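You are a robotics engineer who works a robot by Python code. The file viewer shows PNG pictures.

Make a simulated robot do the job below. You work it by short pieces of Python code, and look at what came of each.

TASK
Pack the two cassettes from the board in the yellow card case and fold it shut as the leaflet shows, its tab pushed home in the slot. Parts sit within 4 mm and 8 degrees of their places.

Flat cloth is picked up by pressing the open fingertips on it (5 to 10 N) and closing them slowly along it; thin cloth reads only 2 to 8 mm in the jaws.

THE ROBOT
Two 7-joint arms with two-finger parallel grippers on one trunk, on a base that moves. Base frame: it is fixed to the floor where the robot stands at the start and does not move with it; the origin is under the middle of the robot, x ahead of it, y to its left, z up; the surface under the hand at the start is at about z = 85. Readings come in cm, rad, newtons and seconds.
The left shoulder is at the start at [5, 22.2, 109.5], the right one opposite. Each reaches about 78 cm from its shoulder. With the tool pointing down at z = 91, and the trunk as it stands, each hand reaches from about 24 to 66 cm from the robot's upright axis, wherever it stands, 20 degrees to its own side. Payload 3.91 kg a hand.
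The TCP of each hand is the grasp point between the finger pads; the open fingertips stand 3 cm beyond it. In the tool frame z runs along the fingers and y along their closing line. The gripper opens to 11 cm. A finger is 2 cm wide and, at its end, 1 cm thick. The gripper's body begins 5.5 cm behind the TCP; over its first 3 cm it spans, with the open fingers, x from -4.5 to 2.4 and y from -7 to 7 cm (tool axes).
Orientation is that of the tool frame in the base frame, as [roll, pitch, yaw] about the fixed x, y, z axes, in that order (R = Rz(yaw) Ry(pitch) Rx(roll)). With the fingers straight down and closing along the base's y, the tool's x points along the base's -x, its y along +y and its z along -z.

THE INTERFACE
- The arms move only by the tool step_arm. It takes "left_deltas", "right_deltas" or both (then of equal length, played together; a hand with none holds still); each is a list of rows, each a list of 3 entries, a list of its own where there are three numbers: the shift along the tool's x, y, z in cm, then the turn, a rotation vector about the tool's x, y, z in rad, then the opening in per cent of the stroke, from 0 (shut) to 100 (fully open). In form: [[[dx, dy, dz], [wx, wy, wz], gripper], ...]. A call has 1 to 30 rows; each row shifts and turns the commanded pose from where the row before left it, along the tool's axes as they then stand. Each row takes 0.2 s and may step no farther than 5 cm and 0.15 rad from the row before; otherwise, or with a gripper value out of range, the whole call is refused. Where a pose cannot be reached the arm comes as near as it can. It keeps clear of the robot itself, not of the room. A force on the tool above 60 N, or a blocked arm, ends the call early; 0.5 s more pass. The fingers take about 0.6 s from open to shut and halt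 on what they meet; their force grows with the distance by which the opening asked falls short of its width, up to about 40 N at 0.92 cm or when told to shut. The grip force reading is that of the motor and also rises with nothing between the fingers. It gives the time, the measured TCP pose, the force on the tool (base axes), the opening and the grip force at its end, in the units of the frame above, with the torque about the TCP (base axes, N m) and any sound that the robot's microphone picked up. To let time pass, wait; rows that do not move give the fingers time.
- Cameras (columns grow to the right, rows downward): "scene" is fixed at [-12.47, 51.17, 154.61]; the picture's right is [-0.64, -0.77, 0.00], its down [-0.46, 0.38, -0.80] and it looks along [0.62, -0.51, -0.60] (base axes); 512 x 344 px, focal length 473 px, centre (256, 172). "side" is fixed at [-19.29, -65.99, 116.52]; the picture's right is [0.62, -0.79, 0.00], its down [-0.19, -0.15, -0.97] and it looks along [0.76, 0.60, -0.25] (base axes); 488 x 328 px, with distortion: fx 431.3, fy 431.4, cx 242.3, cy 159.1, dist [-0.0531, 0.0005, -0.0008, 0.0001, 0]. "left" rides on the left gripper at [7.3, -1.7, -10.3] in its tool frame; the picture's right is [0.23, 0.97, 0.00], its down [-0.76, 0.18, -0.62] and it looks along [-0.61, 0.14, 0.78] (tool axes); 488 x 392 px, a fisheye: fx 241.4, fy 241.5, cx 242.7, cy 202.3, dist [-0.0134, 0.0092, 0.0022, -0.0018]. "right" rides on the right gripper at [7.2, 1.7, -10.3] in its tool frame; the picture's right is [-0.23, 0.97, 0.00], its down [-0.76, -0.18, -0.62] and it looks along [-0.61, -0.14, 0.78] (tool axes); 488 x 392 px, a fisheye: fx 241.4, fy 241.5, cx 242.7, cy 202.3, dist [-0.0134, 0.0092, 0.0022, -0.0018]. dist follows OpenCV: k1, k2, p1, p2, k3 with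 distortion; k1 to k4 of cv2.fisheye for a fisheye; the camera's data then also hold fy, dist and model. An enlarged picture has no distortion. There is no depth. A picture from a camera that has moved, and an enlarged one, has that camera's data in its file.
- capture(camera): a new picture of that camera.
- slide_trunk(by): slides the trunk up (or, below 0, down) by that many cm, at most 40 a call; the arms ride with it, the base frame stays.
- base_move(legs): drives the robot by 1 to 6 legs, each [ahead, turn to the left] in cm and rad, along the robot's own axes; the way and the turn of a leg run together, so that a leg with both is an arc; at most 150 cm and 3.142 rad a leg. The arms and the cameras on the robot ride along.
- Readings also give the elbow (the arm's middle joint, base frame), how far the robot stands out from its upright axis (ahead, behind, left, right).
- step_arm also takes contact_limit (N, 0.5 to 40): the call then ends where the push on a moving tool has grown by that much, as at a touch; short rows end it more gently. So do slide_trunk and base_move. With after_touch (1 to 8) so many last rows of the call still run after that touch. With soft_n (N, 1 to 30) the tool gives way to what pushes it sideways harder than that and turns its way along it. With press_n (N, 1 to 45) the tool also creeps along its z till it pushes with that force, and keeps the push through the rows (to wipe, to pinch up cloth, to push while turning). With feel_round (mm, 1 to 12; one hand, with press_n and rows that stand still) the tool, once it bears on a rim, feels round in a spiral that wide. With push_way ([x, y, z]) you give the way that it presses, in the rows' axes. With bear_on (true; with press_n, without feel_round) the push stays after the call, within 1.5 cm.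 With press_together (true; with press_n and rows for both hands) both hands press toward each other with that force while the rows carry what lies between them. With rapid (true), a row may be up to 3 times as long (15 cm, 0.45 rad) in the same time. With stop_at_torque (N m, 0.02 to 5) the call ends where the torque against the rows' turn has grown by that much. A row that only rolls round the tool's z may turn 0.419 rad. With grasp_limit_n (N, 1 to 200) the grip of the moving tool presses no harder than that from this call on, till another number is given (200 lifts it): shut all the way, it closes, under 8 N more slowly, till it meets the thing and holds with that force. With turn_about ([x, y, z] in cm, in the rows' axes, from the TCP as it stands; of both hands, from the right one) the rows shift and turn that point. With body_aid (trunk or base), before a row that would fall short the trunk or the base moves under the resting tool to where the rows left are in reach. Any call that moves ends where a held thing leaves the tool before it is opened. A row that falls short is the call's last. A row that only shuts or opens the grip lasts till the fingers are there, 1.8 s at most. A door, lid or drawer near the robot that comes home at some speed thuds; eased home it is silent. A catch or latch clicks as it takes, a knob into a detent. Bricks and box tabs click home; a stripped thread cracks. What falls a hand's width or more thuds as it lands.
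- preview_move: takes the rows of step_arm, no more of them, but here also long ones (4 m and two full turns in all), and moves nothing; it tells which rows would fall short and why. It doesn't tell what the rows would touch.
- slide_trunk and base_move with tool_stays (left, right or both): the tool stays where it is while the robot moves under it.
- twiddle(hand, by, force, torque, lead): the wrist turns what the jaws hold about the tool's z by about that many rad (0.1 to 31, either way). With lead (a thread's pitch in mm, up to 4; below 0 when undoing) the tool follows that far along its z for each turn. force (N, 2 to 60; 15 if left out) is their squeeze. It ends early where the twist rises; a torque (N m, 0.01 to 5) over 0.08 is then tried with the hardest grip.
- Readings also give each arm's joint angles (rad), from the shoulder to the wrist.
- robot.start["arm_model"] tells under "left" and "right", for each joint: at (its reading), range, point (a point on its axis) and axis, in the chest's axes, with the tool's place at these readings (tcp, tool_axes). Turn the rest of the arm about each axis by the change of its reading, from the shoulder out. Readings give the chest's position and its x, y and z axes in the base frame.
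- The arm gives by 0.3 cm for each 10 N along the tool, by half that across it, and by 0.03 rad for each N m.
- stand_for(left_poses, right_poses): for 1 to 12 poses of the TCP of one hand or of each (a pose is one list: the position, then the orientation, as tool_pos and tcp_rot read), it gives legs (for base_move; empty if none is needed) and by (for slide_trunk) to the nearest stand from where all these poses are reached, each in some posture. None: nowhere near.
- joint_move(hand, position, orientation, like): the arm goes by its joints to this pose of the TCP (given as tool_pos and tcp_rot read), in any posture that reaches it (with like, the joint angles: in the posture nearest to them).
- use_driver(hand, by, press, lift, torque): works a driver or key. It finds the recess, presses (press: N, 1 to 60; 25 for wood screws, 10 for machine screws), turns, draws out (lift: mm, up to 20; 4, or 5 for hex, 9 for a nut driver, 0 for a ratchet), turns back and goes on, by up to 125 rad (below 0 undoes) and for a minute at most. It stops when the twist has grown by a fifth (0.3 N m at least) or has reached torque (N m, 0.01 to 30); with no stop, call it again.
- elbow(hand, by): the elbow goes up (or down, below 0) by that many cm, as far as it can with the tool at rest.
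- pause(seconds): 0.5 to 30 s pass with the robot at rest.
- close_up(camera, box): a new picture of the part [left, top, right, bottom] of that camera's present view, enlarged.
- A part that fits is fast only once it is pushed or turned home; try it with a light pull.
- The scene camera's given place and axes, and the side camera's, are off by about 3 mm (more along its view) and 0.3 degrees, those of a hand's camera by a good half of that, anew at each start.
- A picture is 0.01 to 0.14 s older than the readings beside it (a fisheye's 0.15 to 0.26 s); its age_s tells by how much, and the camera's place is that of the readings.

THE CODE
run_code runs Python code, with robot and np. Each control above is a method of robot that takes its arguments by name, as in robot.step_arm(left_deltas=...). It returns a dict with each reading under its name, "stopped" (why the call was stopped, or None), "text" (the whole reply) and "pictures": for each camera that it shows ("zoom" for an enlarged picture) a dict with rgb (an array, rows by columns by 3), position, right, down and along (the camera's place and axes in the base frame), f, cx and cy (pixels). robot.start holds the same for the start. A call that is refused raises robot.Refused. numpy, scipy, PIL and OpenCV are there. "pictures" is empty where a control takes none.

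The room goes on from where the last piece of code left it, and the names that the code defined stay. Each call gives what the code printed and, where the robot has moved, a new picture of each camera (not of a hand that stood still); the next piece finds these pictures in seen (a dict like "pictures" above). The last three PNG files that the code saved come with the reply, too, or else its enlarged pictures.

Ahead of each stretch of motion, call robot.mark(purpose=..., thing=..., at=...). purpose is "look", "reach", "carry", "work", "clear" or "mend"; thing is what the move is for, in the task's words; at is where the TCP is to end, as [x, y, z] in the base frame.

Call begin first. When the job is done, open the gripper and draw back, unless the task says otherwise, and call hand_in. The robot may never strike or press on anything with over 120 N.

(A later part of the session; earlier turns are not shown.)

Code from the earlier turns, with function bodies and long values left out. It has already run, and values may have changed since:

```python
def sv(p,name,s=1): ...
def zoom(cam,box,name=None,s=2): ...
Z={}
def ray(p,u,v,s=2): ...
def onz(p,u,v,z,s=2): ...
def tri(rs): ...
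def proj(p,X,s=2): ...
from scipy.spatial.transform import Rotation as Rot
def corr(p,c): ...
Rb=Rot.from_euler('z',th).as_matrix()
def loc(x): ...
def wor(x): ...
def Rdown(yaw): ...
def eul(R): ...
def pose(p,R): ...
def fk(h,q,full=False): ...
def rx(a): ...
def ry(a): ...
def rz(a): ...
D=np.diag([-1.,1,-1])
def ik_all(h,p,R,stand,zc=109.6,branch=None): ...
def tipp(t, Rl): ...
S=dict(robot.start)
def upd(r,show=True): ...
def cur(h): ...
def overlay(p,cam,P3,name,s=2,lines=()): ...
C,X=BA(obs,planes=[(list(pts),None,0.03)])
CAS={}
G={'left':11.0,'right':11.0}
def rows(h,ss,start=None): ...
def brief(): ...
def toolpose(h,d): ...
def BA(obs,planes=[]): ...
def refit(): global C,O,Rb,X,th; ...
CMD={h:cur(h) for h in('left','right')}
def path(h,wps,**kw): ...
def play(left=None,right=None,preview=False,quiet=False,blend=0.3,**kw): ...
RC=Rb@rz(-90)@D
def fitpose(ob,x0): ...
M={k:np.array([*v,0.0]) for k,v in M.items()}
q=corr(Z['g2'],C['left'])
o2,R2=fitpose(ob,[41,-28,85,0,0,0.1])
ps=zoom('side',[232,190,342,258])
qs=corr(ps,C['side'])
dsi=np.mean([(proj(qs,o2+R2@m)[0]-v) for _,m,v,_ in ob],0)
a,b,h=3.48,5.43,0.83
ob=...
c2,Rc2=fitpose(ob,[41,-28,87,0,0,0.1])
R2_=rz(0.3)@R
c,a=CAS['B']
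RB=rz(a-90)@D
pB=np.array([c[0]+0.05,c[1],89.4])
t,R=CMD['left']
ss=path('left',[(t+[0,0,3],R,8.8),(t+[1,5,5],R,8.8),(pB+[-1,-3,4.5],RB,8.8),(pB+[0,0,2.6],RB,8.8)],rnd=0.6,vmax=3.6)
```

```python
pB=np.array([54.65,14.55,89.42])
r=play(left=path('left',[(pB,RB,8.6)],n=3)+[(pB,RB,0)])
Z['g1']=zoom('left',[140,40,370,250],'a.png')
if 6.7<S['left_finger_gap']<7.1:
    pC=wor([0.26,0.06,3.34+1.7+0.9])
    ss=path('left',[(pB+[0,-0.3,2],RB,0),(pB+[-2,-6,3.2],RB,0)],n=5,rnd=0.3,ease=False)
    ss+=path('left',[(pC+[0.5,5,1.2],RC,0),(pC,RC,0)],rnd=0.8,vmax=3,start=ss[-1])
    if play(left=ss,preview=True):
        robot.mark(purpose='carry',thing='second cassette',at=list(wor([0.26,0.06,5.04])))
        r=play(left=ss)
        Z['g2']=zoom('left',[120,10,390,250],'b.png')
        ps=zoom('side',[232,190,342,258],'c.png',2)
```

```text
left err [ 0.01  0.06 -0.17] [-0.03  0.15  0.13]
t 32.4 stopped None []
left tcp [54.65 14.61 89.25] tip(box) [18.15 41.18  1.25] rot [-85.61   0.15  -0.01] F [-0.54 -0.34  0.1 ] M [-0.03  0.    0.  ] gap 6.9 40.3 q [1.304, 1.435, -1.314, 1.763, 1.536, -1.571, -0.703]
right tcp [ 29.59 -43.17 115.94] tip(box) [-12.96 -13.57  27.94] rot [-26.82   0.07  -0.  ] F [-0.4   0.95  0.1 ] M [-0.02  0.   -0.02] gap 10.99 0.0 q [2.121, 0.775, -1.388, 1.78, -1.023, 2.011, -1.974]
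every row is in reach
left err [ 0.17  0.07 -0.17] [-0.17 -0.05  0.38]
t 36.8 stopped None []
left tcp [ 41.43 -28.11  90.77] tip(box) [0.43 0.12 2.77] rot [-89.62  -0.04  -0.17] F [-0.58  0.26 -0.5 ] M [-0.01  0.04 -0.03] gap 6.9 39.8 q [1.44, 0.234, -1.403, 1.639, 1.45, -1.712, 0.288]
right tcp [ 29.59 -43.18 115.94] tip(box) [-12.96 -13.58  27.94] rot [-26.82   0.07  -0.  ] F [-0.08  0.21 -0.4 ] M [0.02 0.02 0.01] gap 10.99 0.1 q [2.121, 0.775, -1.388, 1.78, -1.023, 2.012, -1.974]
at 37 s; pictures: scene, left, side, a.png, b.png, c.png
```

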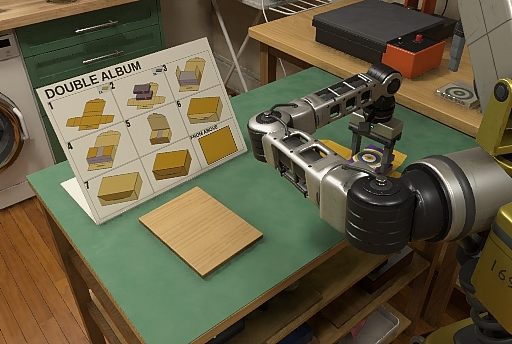

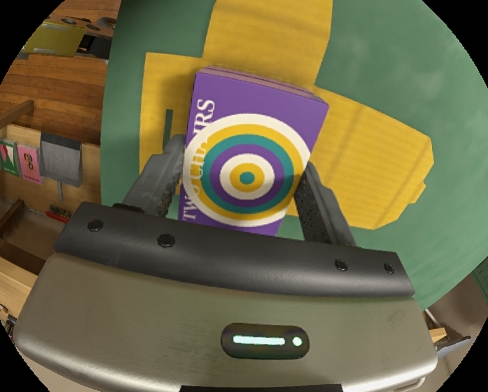

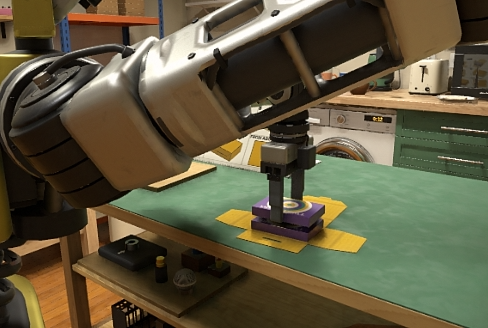

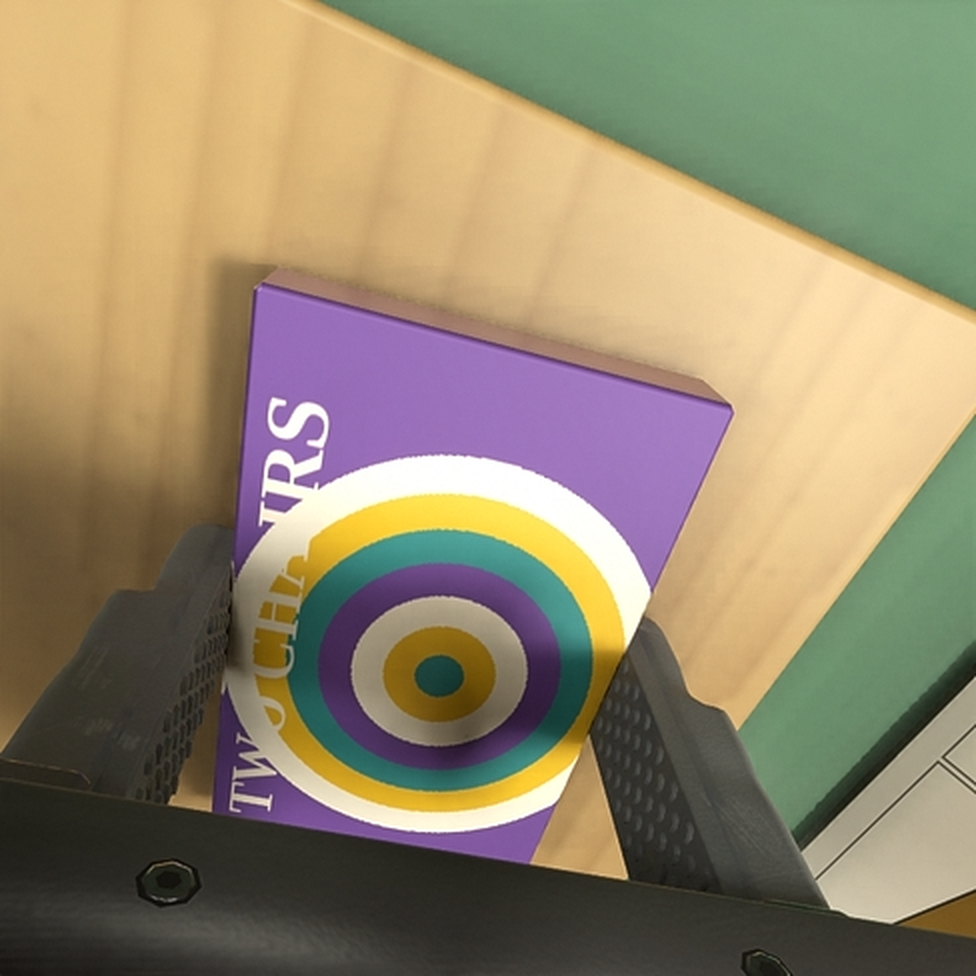

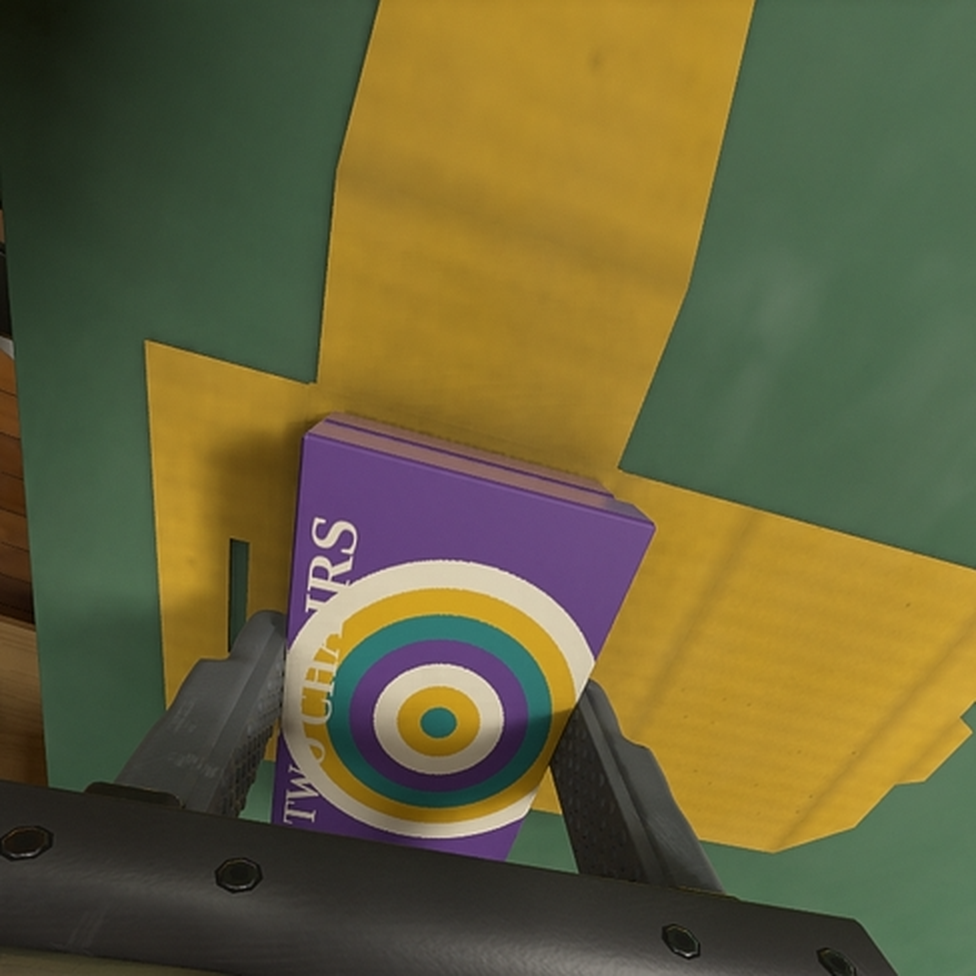

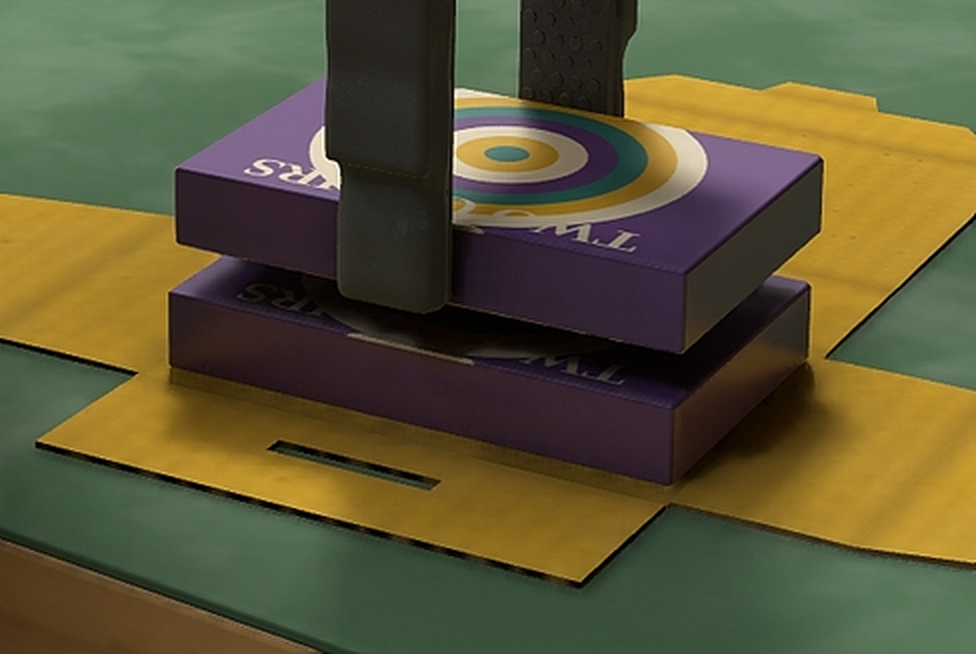

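```python
t,R=CMD['left']; d=Rb@[-0.06,0.11,0]
ss=path('left',[(t+d+[0,0,-0.4],R,0)],n=2)
ss+=path('left',[(t+d+[0,0,-1.3],R,0)],n=6,ease=False,start=ss[-1])
r=play(left=ss,contact_limit=3)
Z['g2']=zoom('left',[170,40,350,150],'a.png')
zoom('side',[232,190,342,258],'b.png',2);
zoom('right',[280,40,420,170],'c.png');
```

```text
left err [ 0.03 -0.02  0.31] [-0.02  0.1   0.27]
t 38.9 stopped stopped in row 8 (left hand): the force on the tool changed by as much as was asked; the commanded pose now lies on the row's line, as far along as the tool got ["stopped in row 8 (left hand): the force on the tool changed by as much as was asked; the commanded pose now lies on the row's line, as far along as the tool got"]
left tcp [ 41.28 -28.08  89.9 ] tip(box) [0.28 0.17 1.9 ] rot [-89.62   0.09  -0.06] F [-0.56 -0.54  0.3 ] M [0.02 0.02 0.  ] gap 6.9 39.8 q [1.422, 0.237, -1.414, 1.642, 1.435, -1.7, 0.288]
right tcp [ 29.58 -43.18 115.93] tip(box) [-12.97 -13.58  27.93] rot [-26.82   0.07  -0.  ] F [ 0.2  -0.93  0.  ] M [ 0.04  0.01 -0.03] gap 10.99 0.0 q [2.121, 0.775, -1.388, 1.78, -1.023, 2.011, -1.974]
at 39 s; pictures: scene, left, side, a.png, b.png, c.png
```

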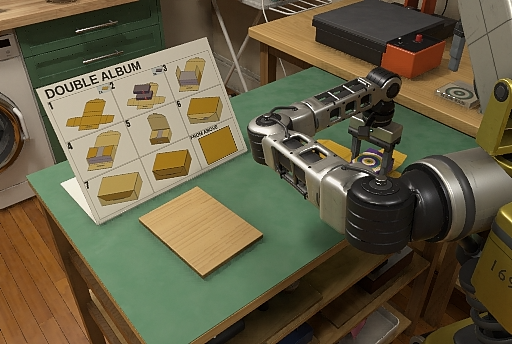

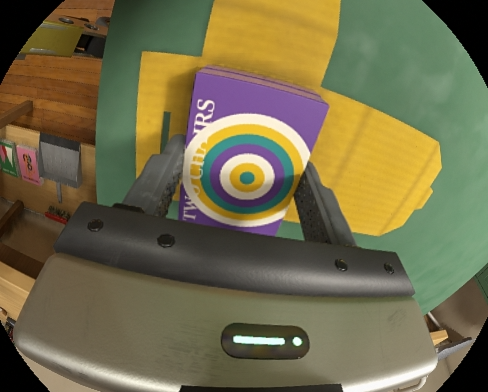

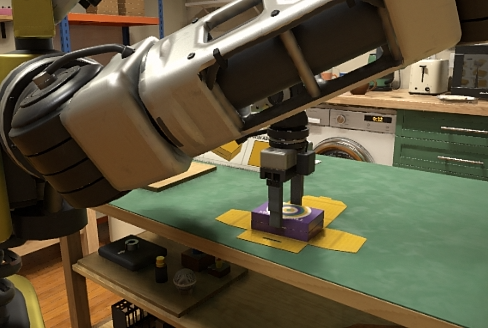

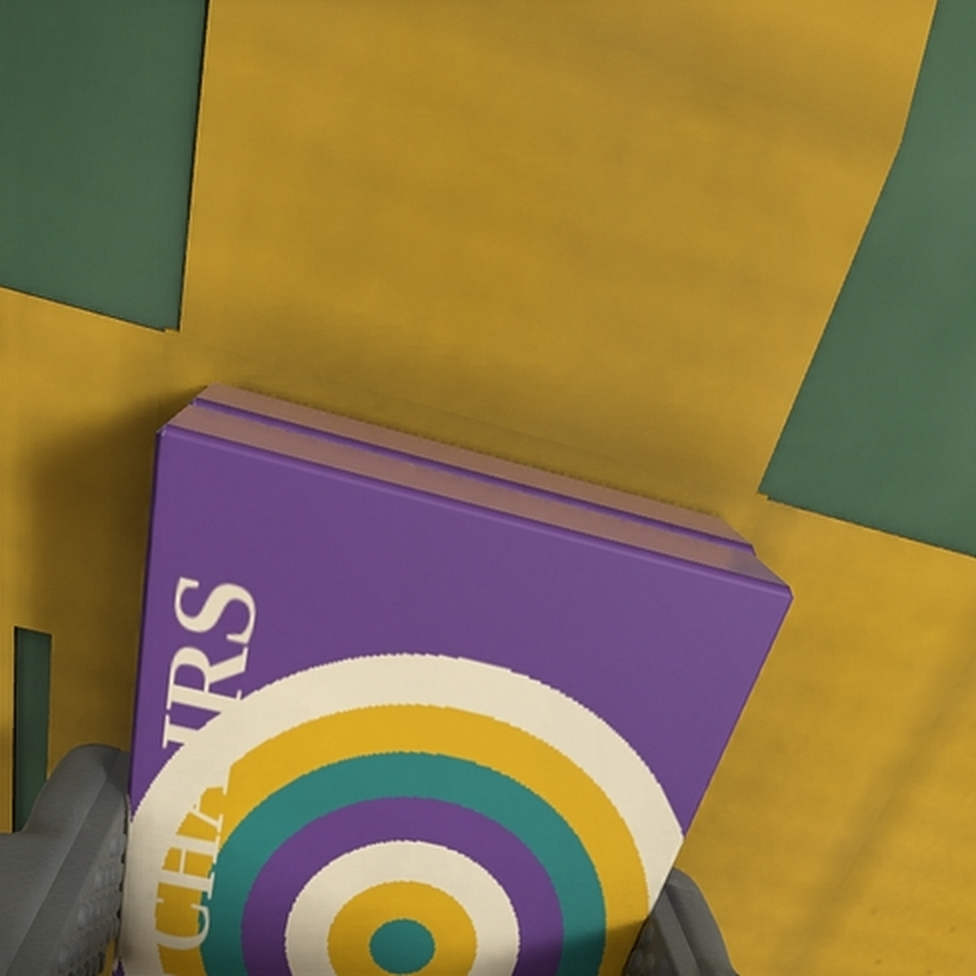

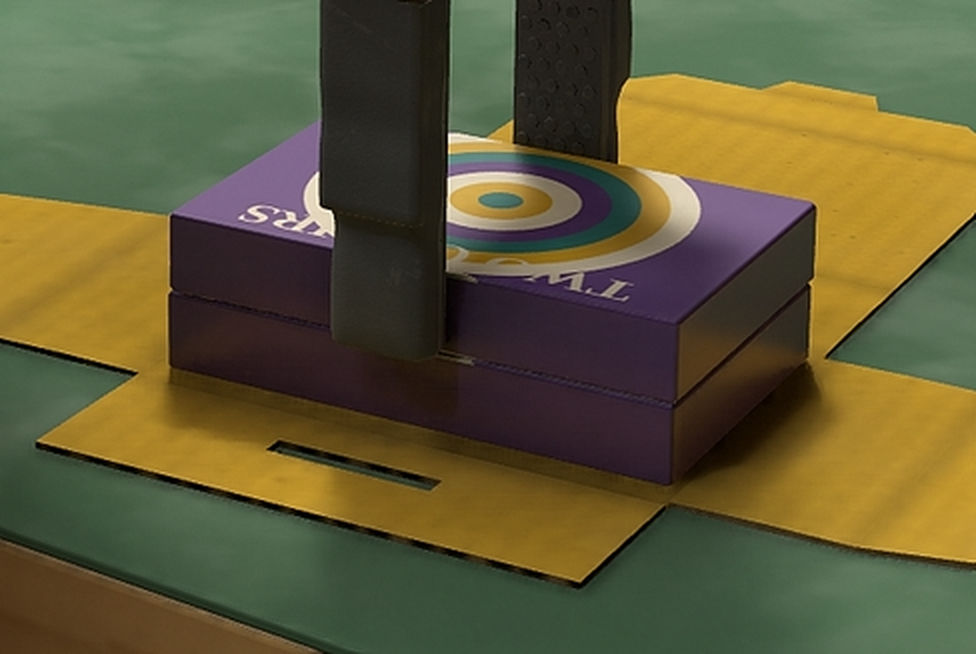

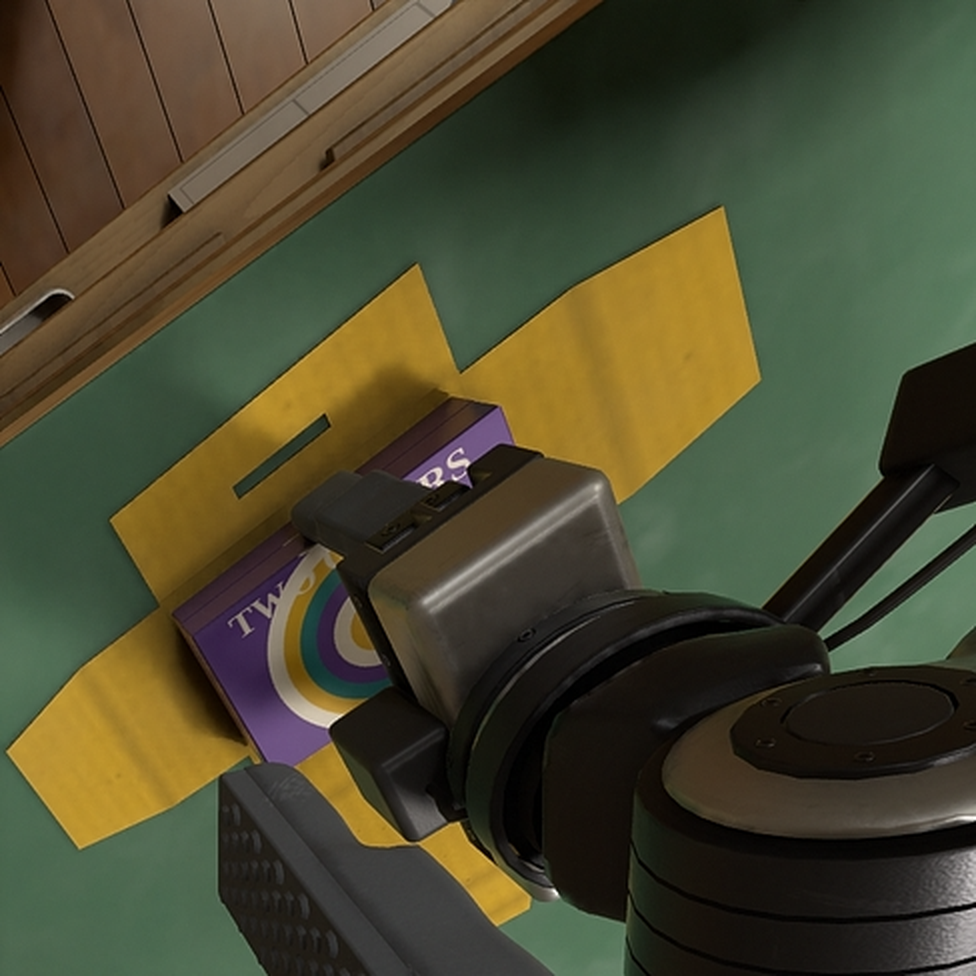

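```python
def T(t,Rl,g):  # fingertip-centre waypoint in the box frame
    p,R=tipp(t,Rl); return (p,R,g)
t,R=CMD['left']
robot.mark(purpose='clear',thing='second cassette',at=list(t+[0,0,2]))
play(left=[(t,R,9.4)],quiet=True)
RL=rz(-90)@D
ss=path('left',[T([0.25,1.5,3.6],RL,9.4),T([0.1,8,3.0],RL,9.4),T([0.05,9.25,0.7],RL,9.4)],rnd=0.4,vmax=3)
robot.mark(purpose='reach',thing='left side wall of the case',at=list(wor([0,9.25,3])))
play(left=ss)
t,R=CMD['left']
r=play(left=path('left',[T([0.05,9.25,-0.4],RL,9.4)],n=8,ease=False),contact_limit=2)
zoom('left',[120,60,390,250],'a.png')
zoom('side',[205,185,295,245],'b.png',2);
```

```text
left err [0.02 0.03 0.05] [-0.17  0.02 -0.19]
t 41.0 stopped None []
left tcp [ 40.09 -19.05  88.75] tip(box) [0.07 9.27 0.75] rot [-90.19   0.03  -0.17] F [ 0.37 -0.34  0.1 ] M [ 0.02 -0.02 -0.01] gap 9.39 0.0 q [1.358, 0.532, -1.395, 1.988, 1.429, -1.703, 0.325]
right tcp [ 29.59 -43.18 115.94] tip(box) [-12.96 -13.58  27.94] rot [-26.82   0.07  -0.  ] F [ 0.67  0.63 -0.4 ] M [ 0.01  0.02 -0.02] gap 10.99 0.0 q [2.121, 0.775, -1.388, 1.78, -1.021, 2.011, -1.974]
left err [-0.01  0.05  0.32] [-0.17  0.02 -0.19]
t 43.1 stopped stopped in row 8 (left hand): the force on the tool changed by as much as was asked; the commanded pose now lies on the row's line, as far along as the tool got ["stopped in row 8 (left hand): the force on the tool changed by as much as was asked; the commanded pose now lies on the row's line, as far along as the tool got"]
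left tcp [ 40.06 -19.03  87.92] tip(box) [ 0.04  9.29 -0.08] rot [-90.19   0.03  -0.17] F [0.14 0.39 0.9 ] M [ 0.02 -0.03  0.05] gap 9.38 0.1 q [1.344, 0.531, -1.405, 1.984, 1.41, -1.691, 0.321]
right tcp [ 29.58 -43.17 115.93] tip(box) [-12.97 -13.57  27.93] rot [-26.82   0.07  -0.  ] F [-0.29  0.13 -0.9 ] M [0.   0.   0.01] gap 10.99 0.0 q [2.121, 0.775, -1.388, 1.78, -1.021, 2.012, -1.974]
at 43 s; pictures: scene, left, side, a.png, b.png
```

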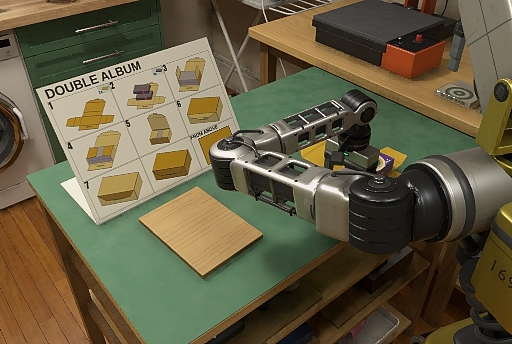

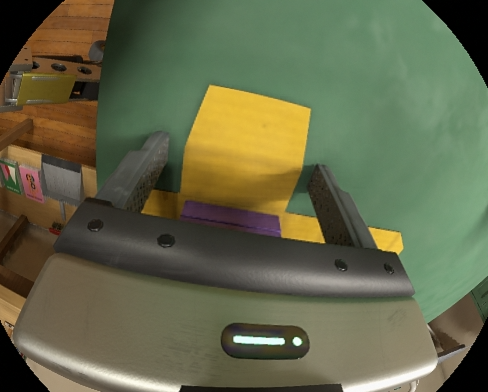

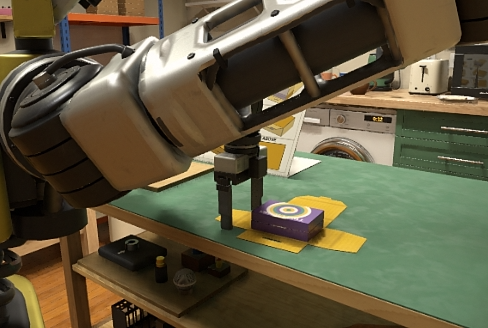

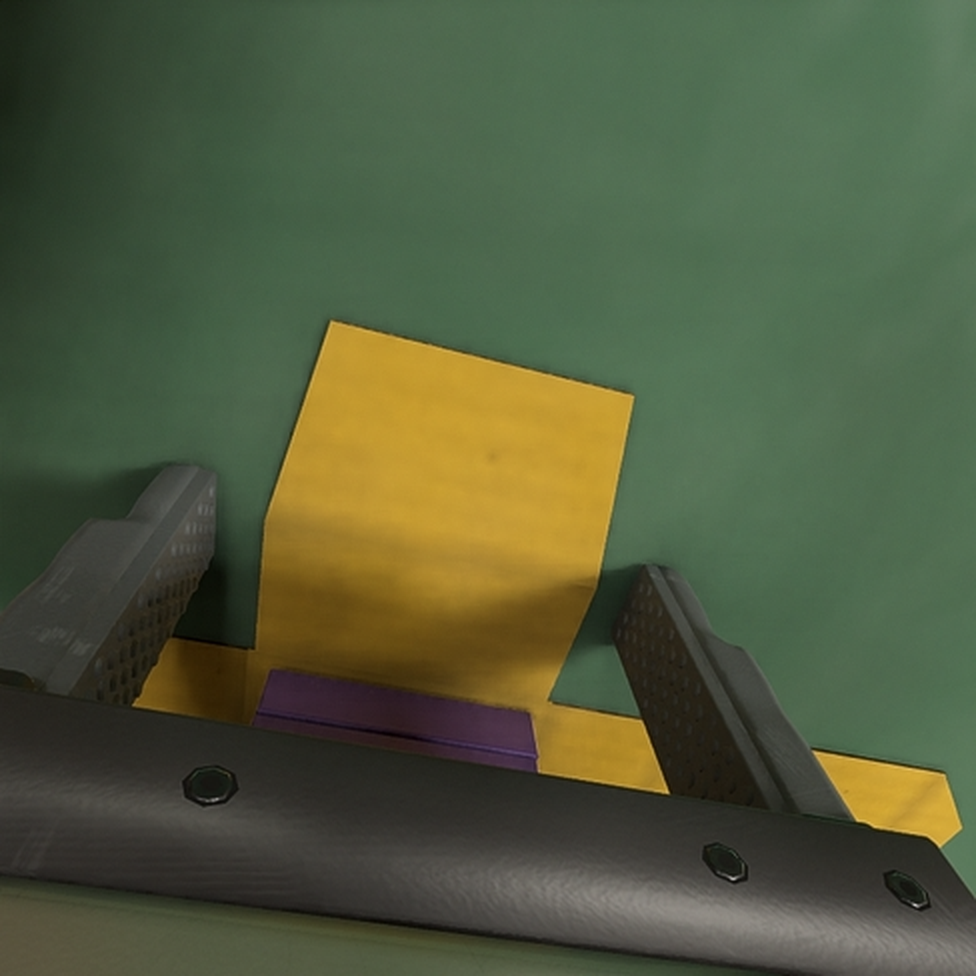

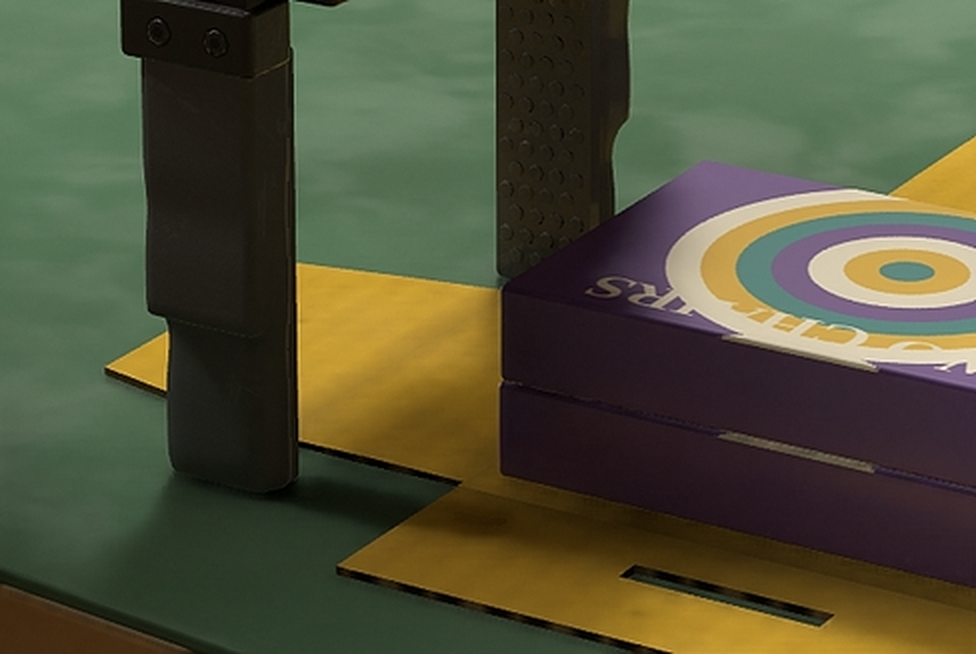

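```python
t,R=CMD['left']
r=play(left=[(t,R,7.45)],blend=0)
def arc(h,piv,axis,angs,g=None,start=None):
    t,R=start[:2] if start else CMD[h]; c=wor(piv); out=[]
    for a in angs:
        Q=Rot.from_rotvec(Rb@np.array(axis,float)*np.radians(a)).as_matrix(); out.append((c+Q@(t-c),Q@R,G[h] if g is None else g))
    return out
play(left=arc('left',[0,5.75,0.0],[1,0,0],np.linspace(4,52,13)),preview=True)
zoom('left',[120,60,390,250],'a.png')
zoom('side',[205,185,295,245],'b.png',2);
```

```text
left err [ 0.01 -0.    0.  ] [0. 0. 0.]
t 43.7 stopped None []
left tcp [ 40.07 -19.03  87.92] tip(box) [ 0.05  9.29 -0.08] rot [-90.19   0.03  -0.17] F [-0.66  0.37  0.2 ] M [-0.04 -0.01  0.01] gap 7.6 12.0 q [1.344, 0.531, -1.405, 1.984, 1.41, -1.691, 0.323]
right tcp [ 29.58 -43.18 115.94] tip(box) [-12.97 -13.58  27.94] rot [-26.82   0.07  -0.  ] F [-0.21 -0.08  0.  ] M [-0.01  0.03  0.02] gap 10.99 0.1 q [2.121, 0.775, -1.388, 1.78, -1.023, 2.012, -1.974]
every row is in reach
at 44 s; pictures: scene, left, side, a.png, b.png
```

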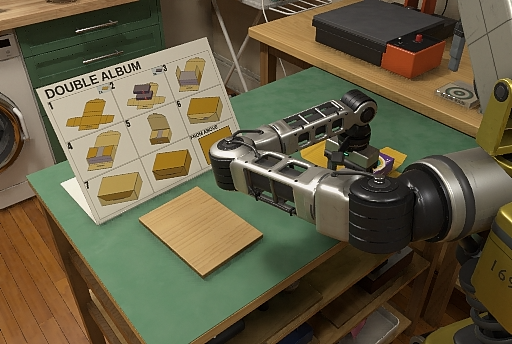

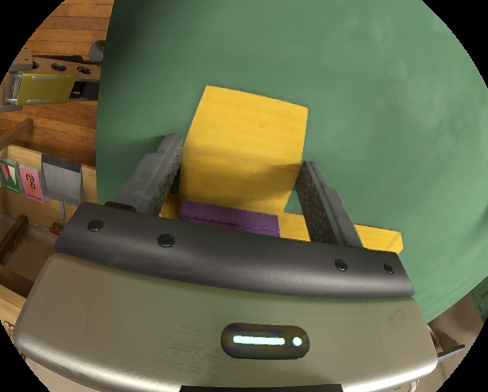

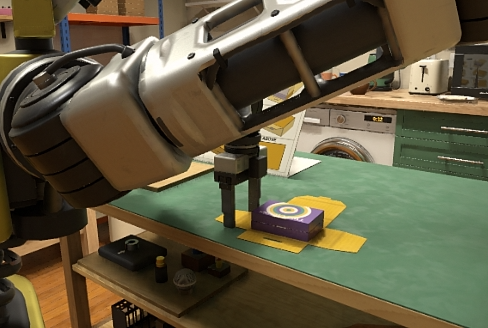

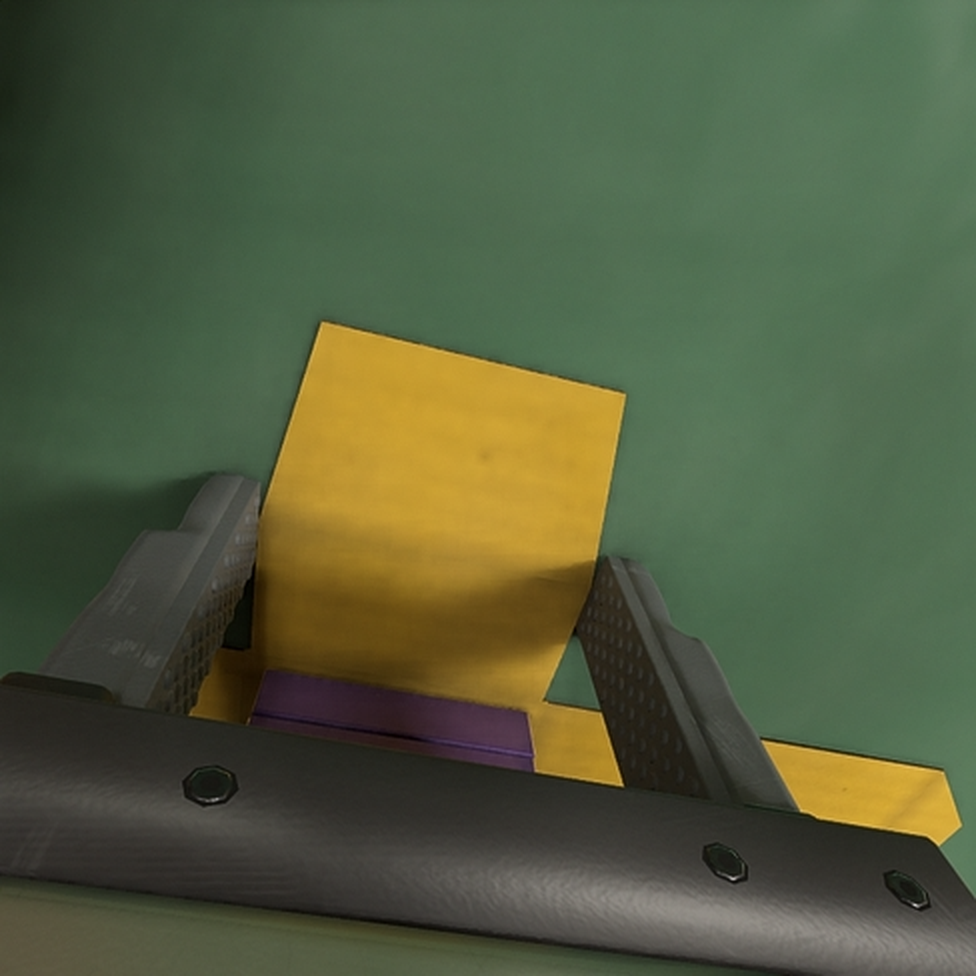

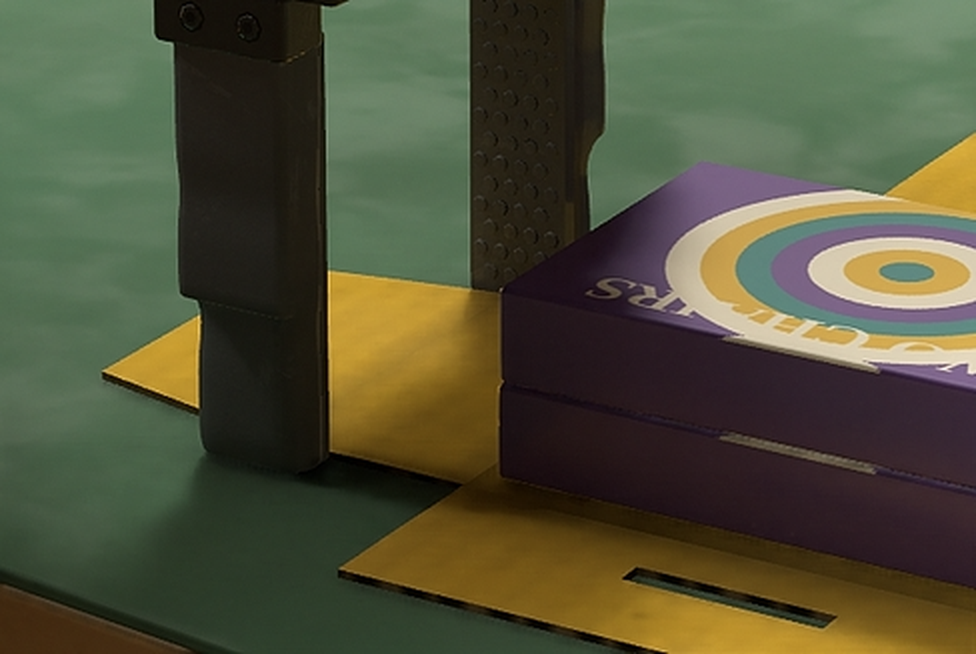

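```python
LW0=(*CMD['left'],G['left'])
ss=arc('left',[0,5.75,0.0],[1,0,0],[2,5,9,13,17,20,22],start=LW0)
robot.mark(purpose='work',thing='left side wall of the case',at=list(arc('left',[0,5.75,0.0],[1,0,0],[52])[0][0]))
r=play(left=ss,blend=0)
zoom('left',[120,60,390,250],'a.png')
zoom('side',[205,170,345,262],'b.png',2);
```

```text
left err [ 0.15  0.15 -0.06] [-2.18 -0.03  0.2 ]
t 45.2 stopped stopped in row 6 (left hand): the held thing left the tool; the commanded pose is now the measured one ['stopped in row 6 (left hand): the held thing left the tool; the commanded pose is now the measured one']
left tcp [ 40.34 -20.21  88.98] tip(box) [0.18 9.11 1.15] rot [-90.07   0.3   19.65] F [ 0.51  0.05 -1.1 ] M [ 0.01 -0.    0.  ] gap 7.46 0.1 q [1.518, 0.297, -1.595, 1.707, 1.625, -1.862, 0.323]
right tcp [ 29.59 -43.2  115.92] tip(box) [-12.96 -13.6   27.92] rot [-26.82   0.07  -0.  ] F [-0.06  0.41  0.4 ] M [ 0.02 -0.02  0.  ] gap 10.99 0.0 q [2.121, 0.775, -1.388, 1.778, -1.023, 2.012, -1.974]
at 45 s; pictures: scene, left, side, a.png, b.png
```

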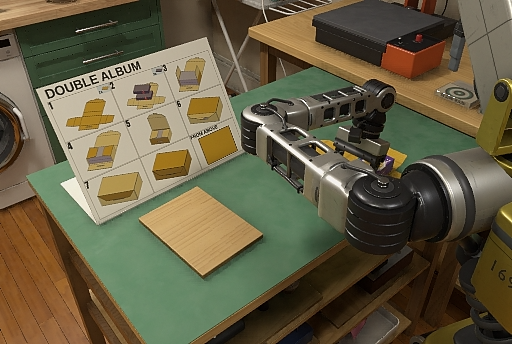

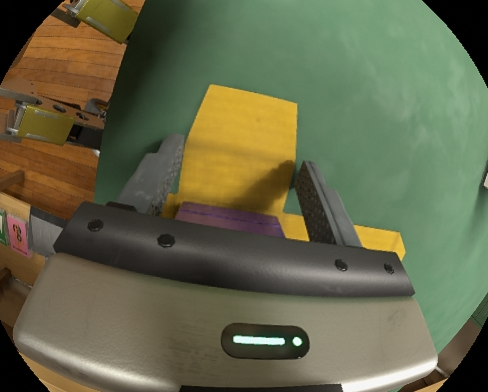

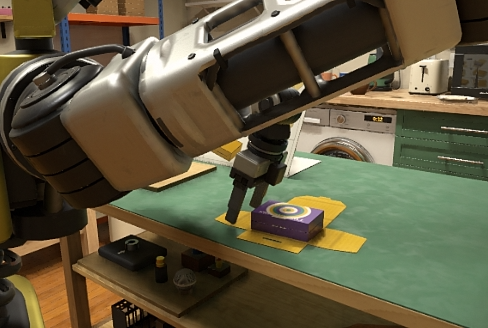

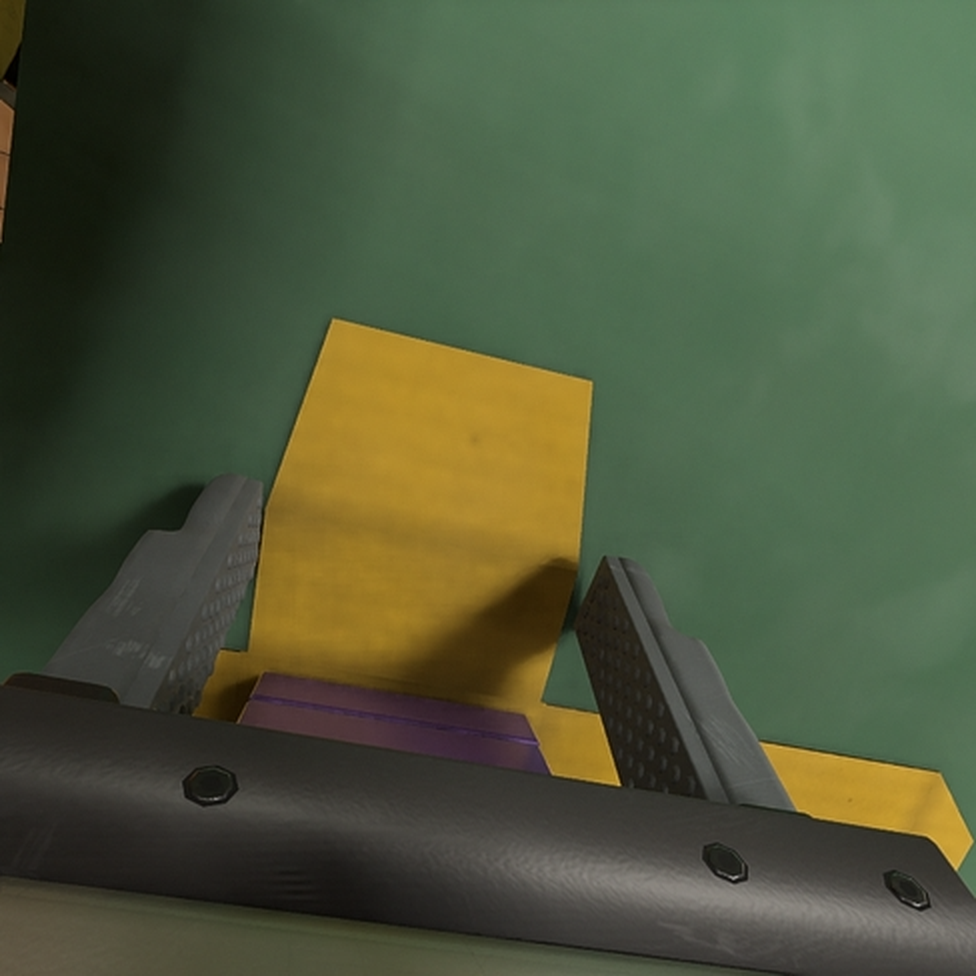

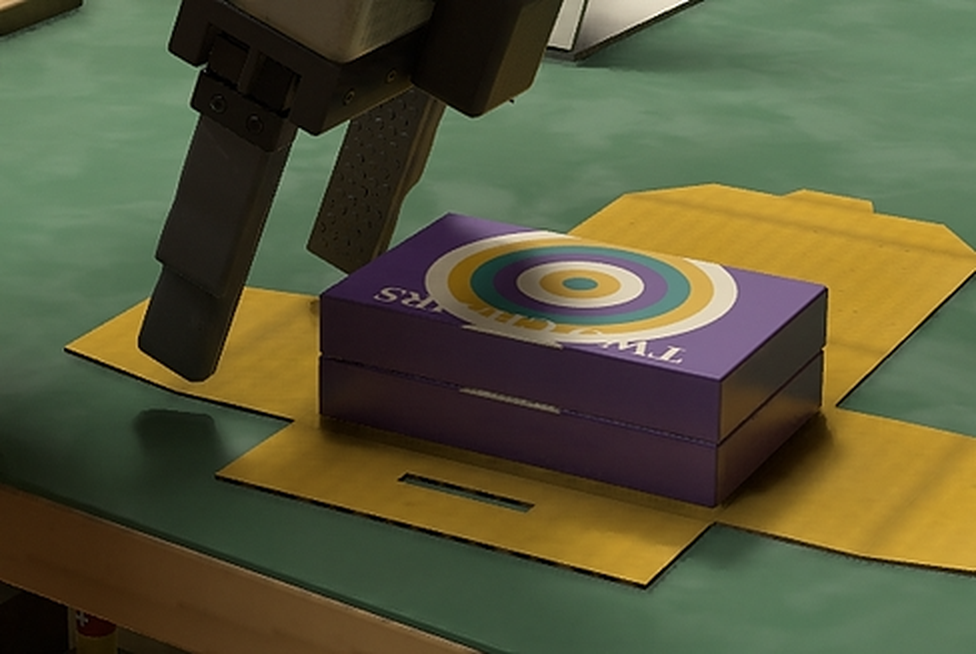

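```python
zoom('side',[205,185,295,245],'a.png',2);
zoom('side',[210,200,262,235],'b.png',2);
```

```text
at 45 s; pictures: a.png, b.png
```

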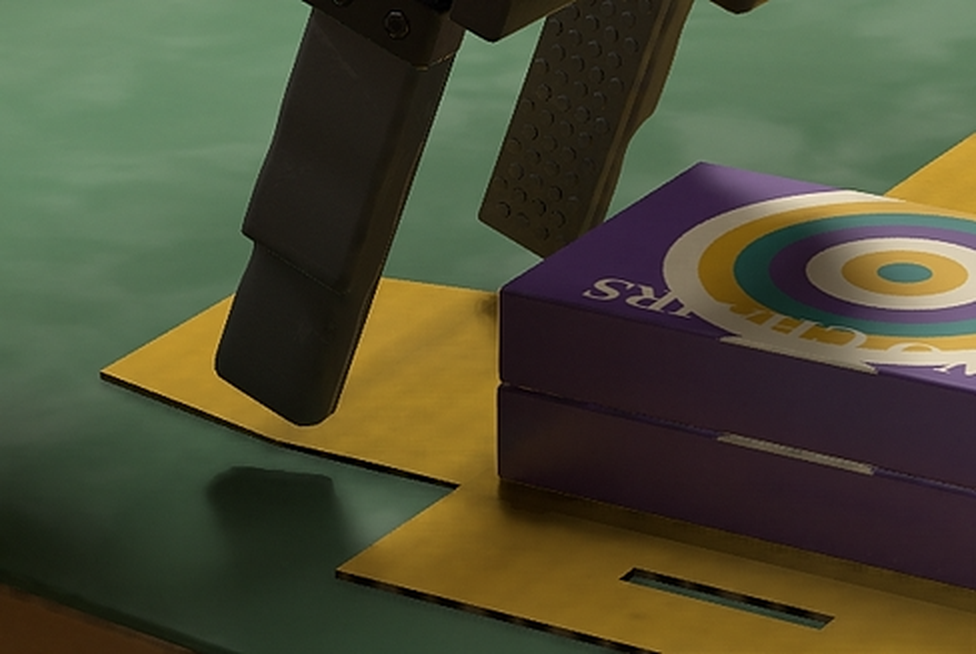

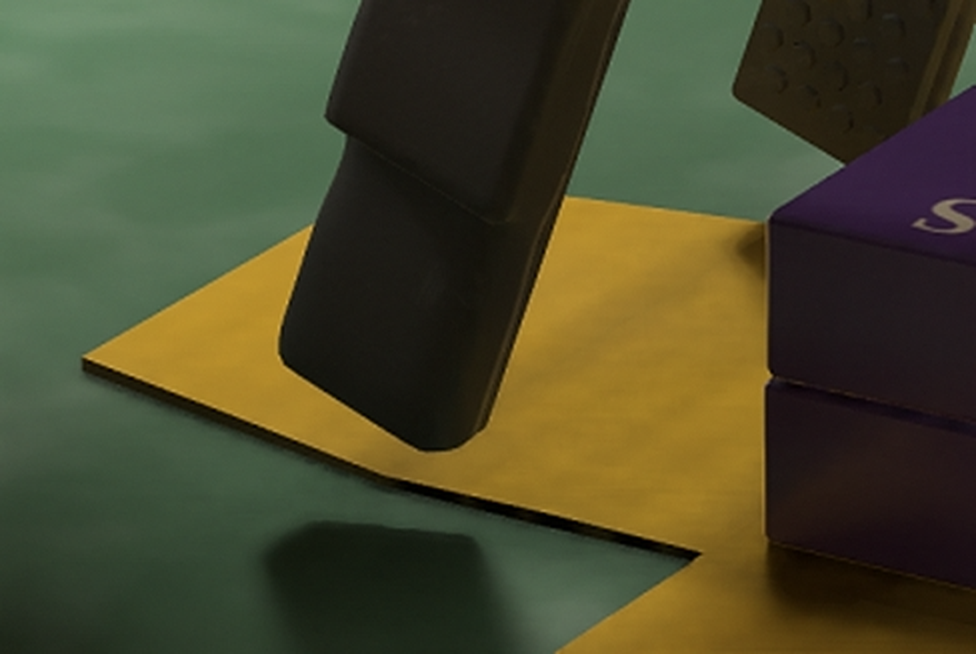

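```python
Z['w']=zoom('left',[160,75,320,235],'a.png'); q=corr(Z['w'],C['left'])
im=Z['w']['rgb'].astype(float); yel=im[...,0]-im[...,1]
for v in (260,280,300,320):
    row=yel[v]; xs=np.where(row>0)[0]; xs=xs[(im[v,xs,0]>90)]
    a=loc(onz(q,xs[0]-.5,v,85.08,s=1)); b=loc(onz(q,xs[-1]+.5,v,85.08,s=1)); print(v,xs[0],xs[-1],a,b,b[0]-a[0])
```

```text
260 87 397 [-3.96  8.87  0.08] [ 3.66 10.47  0.08] 7.618492986580925
280 78 395 [-4.11  8.34  0.08] [3.76 9.98 0.08] 7.862872145471744
300 55 344 [-4.59  7.73  0.08] [2.59 9.21 0.08] 7.183593726220883
320 84 317 [-3.83  7.37  0.08] [2.03 8.56 0.08] 5.8596994691703745
at 45 s; pictures: a.png
```

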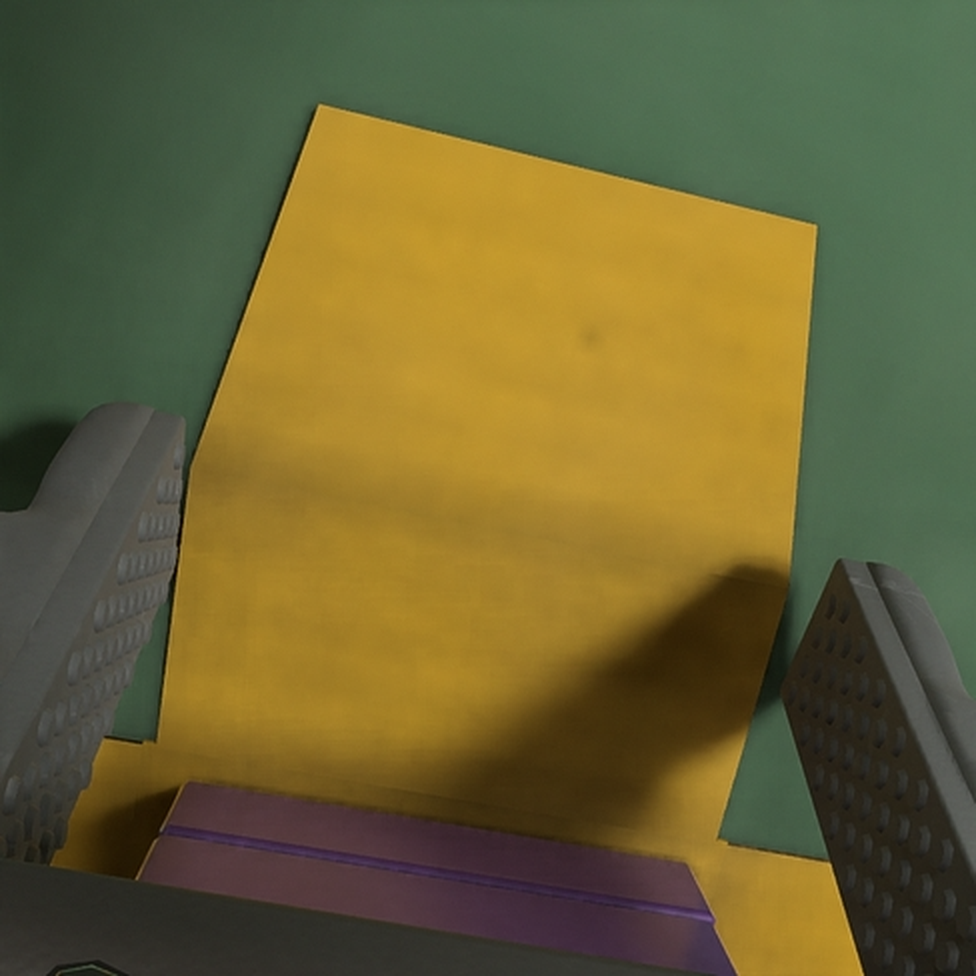

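```python
for uv in [(319,104),(817,226),(192,465),(789,585),(159,742),(719,838),(143,740),(730,841)]: print(uv,loc(onz(q,*uv,85.08)))
```

```text
(319, 104) [-3.   13.78  0.08]
(817, 226) [ 2.92 13.83  0.08]
(192, 465) [-3.83  9.58  0.08]
(789, 585) [3.82 9.67 0.08]
(159, 742) [-3.76  6.02  0.08]
(719, 838) [3.85 6.11 0.08]
(143, 740) [-3.96  6.01  0.08]
(730, 841) [4.02 6.09 0.08]
at 45 s; pictures: none, as the robot has not moved
```

```python
robot.mark(purpose='mend',thing='left side wall of the case',at=list(wor([0,8.95,2.9])))
ss=path('left',[T([0.0,8.95,0.5],RL,8.6)],n=4)
ss+=path('left',[T([0.0,8.95,-0.15],RL,8.6)],n=3,start=ss[-1])
play(left=ss+[ss[-1]]*2,blend=0)
zoom('side',[210,200,262,235],'a.png',2);
```

```text
left err [-0.1   0.08  0.04] [ 0.06 -0.03 -0.08]
t 47.0 stopped None []
left tcp [ 39.95 -19.32  87.89] tip(box) [-0.1   9.03 -0.11] rot [-90.08  -0.03   0.06] F [0.75 0.42 5.3 ] M [-0.    0.08 -0.03] gap 8.55 0.1 q [1.504, 0.529, -1.585, 1.977, 1.501, -1.55, 0.346]
right tcp [ 29.56 -43.16 115.94] tip(box) [-12.99 -13.56  27.94] rot [-26.82   0.07  -0.  ] F [0.65 0.43 0.3 ] M [-0.02 -0.01 -0.02] gap 10.99 0.1 q [2.121, 0.775, -1.388, 1.78, -1.023, 2.011, -1.974]
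at 47 s; pictures: scene, left, side, a.png
```

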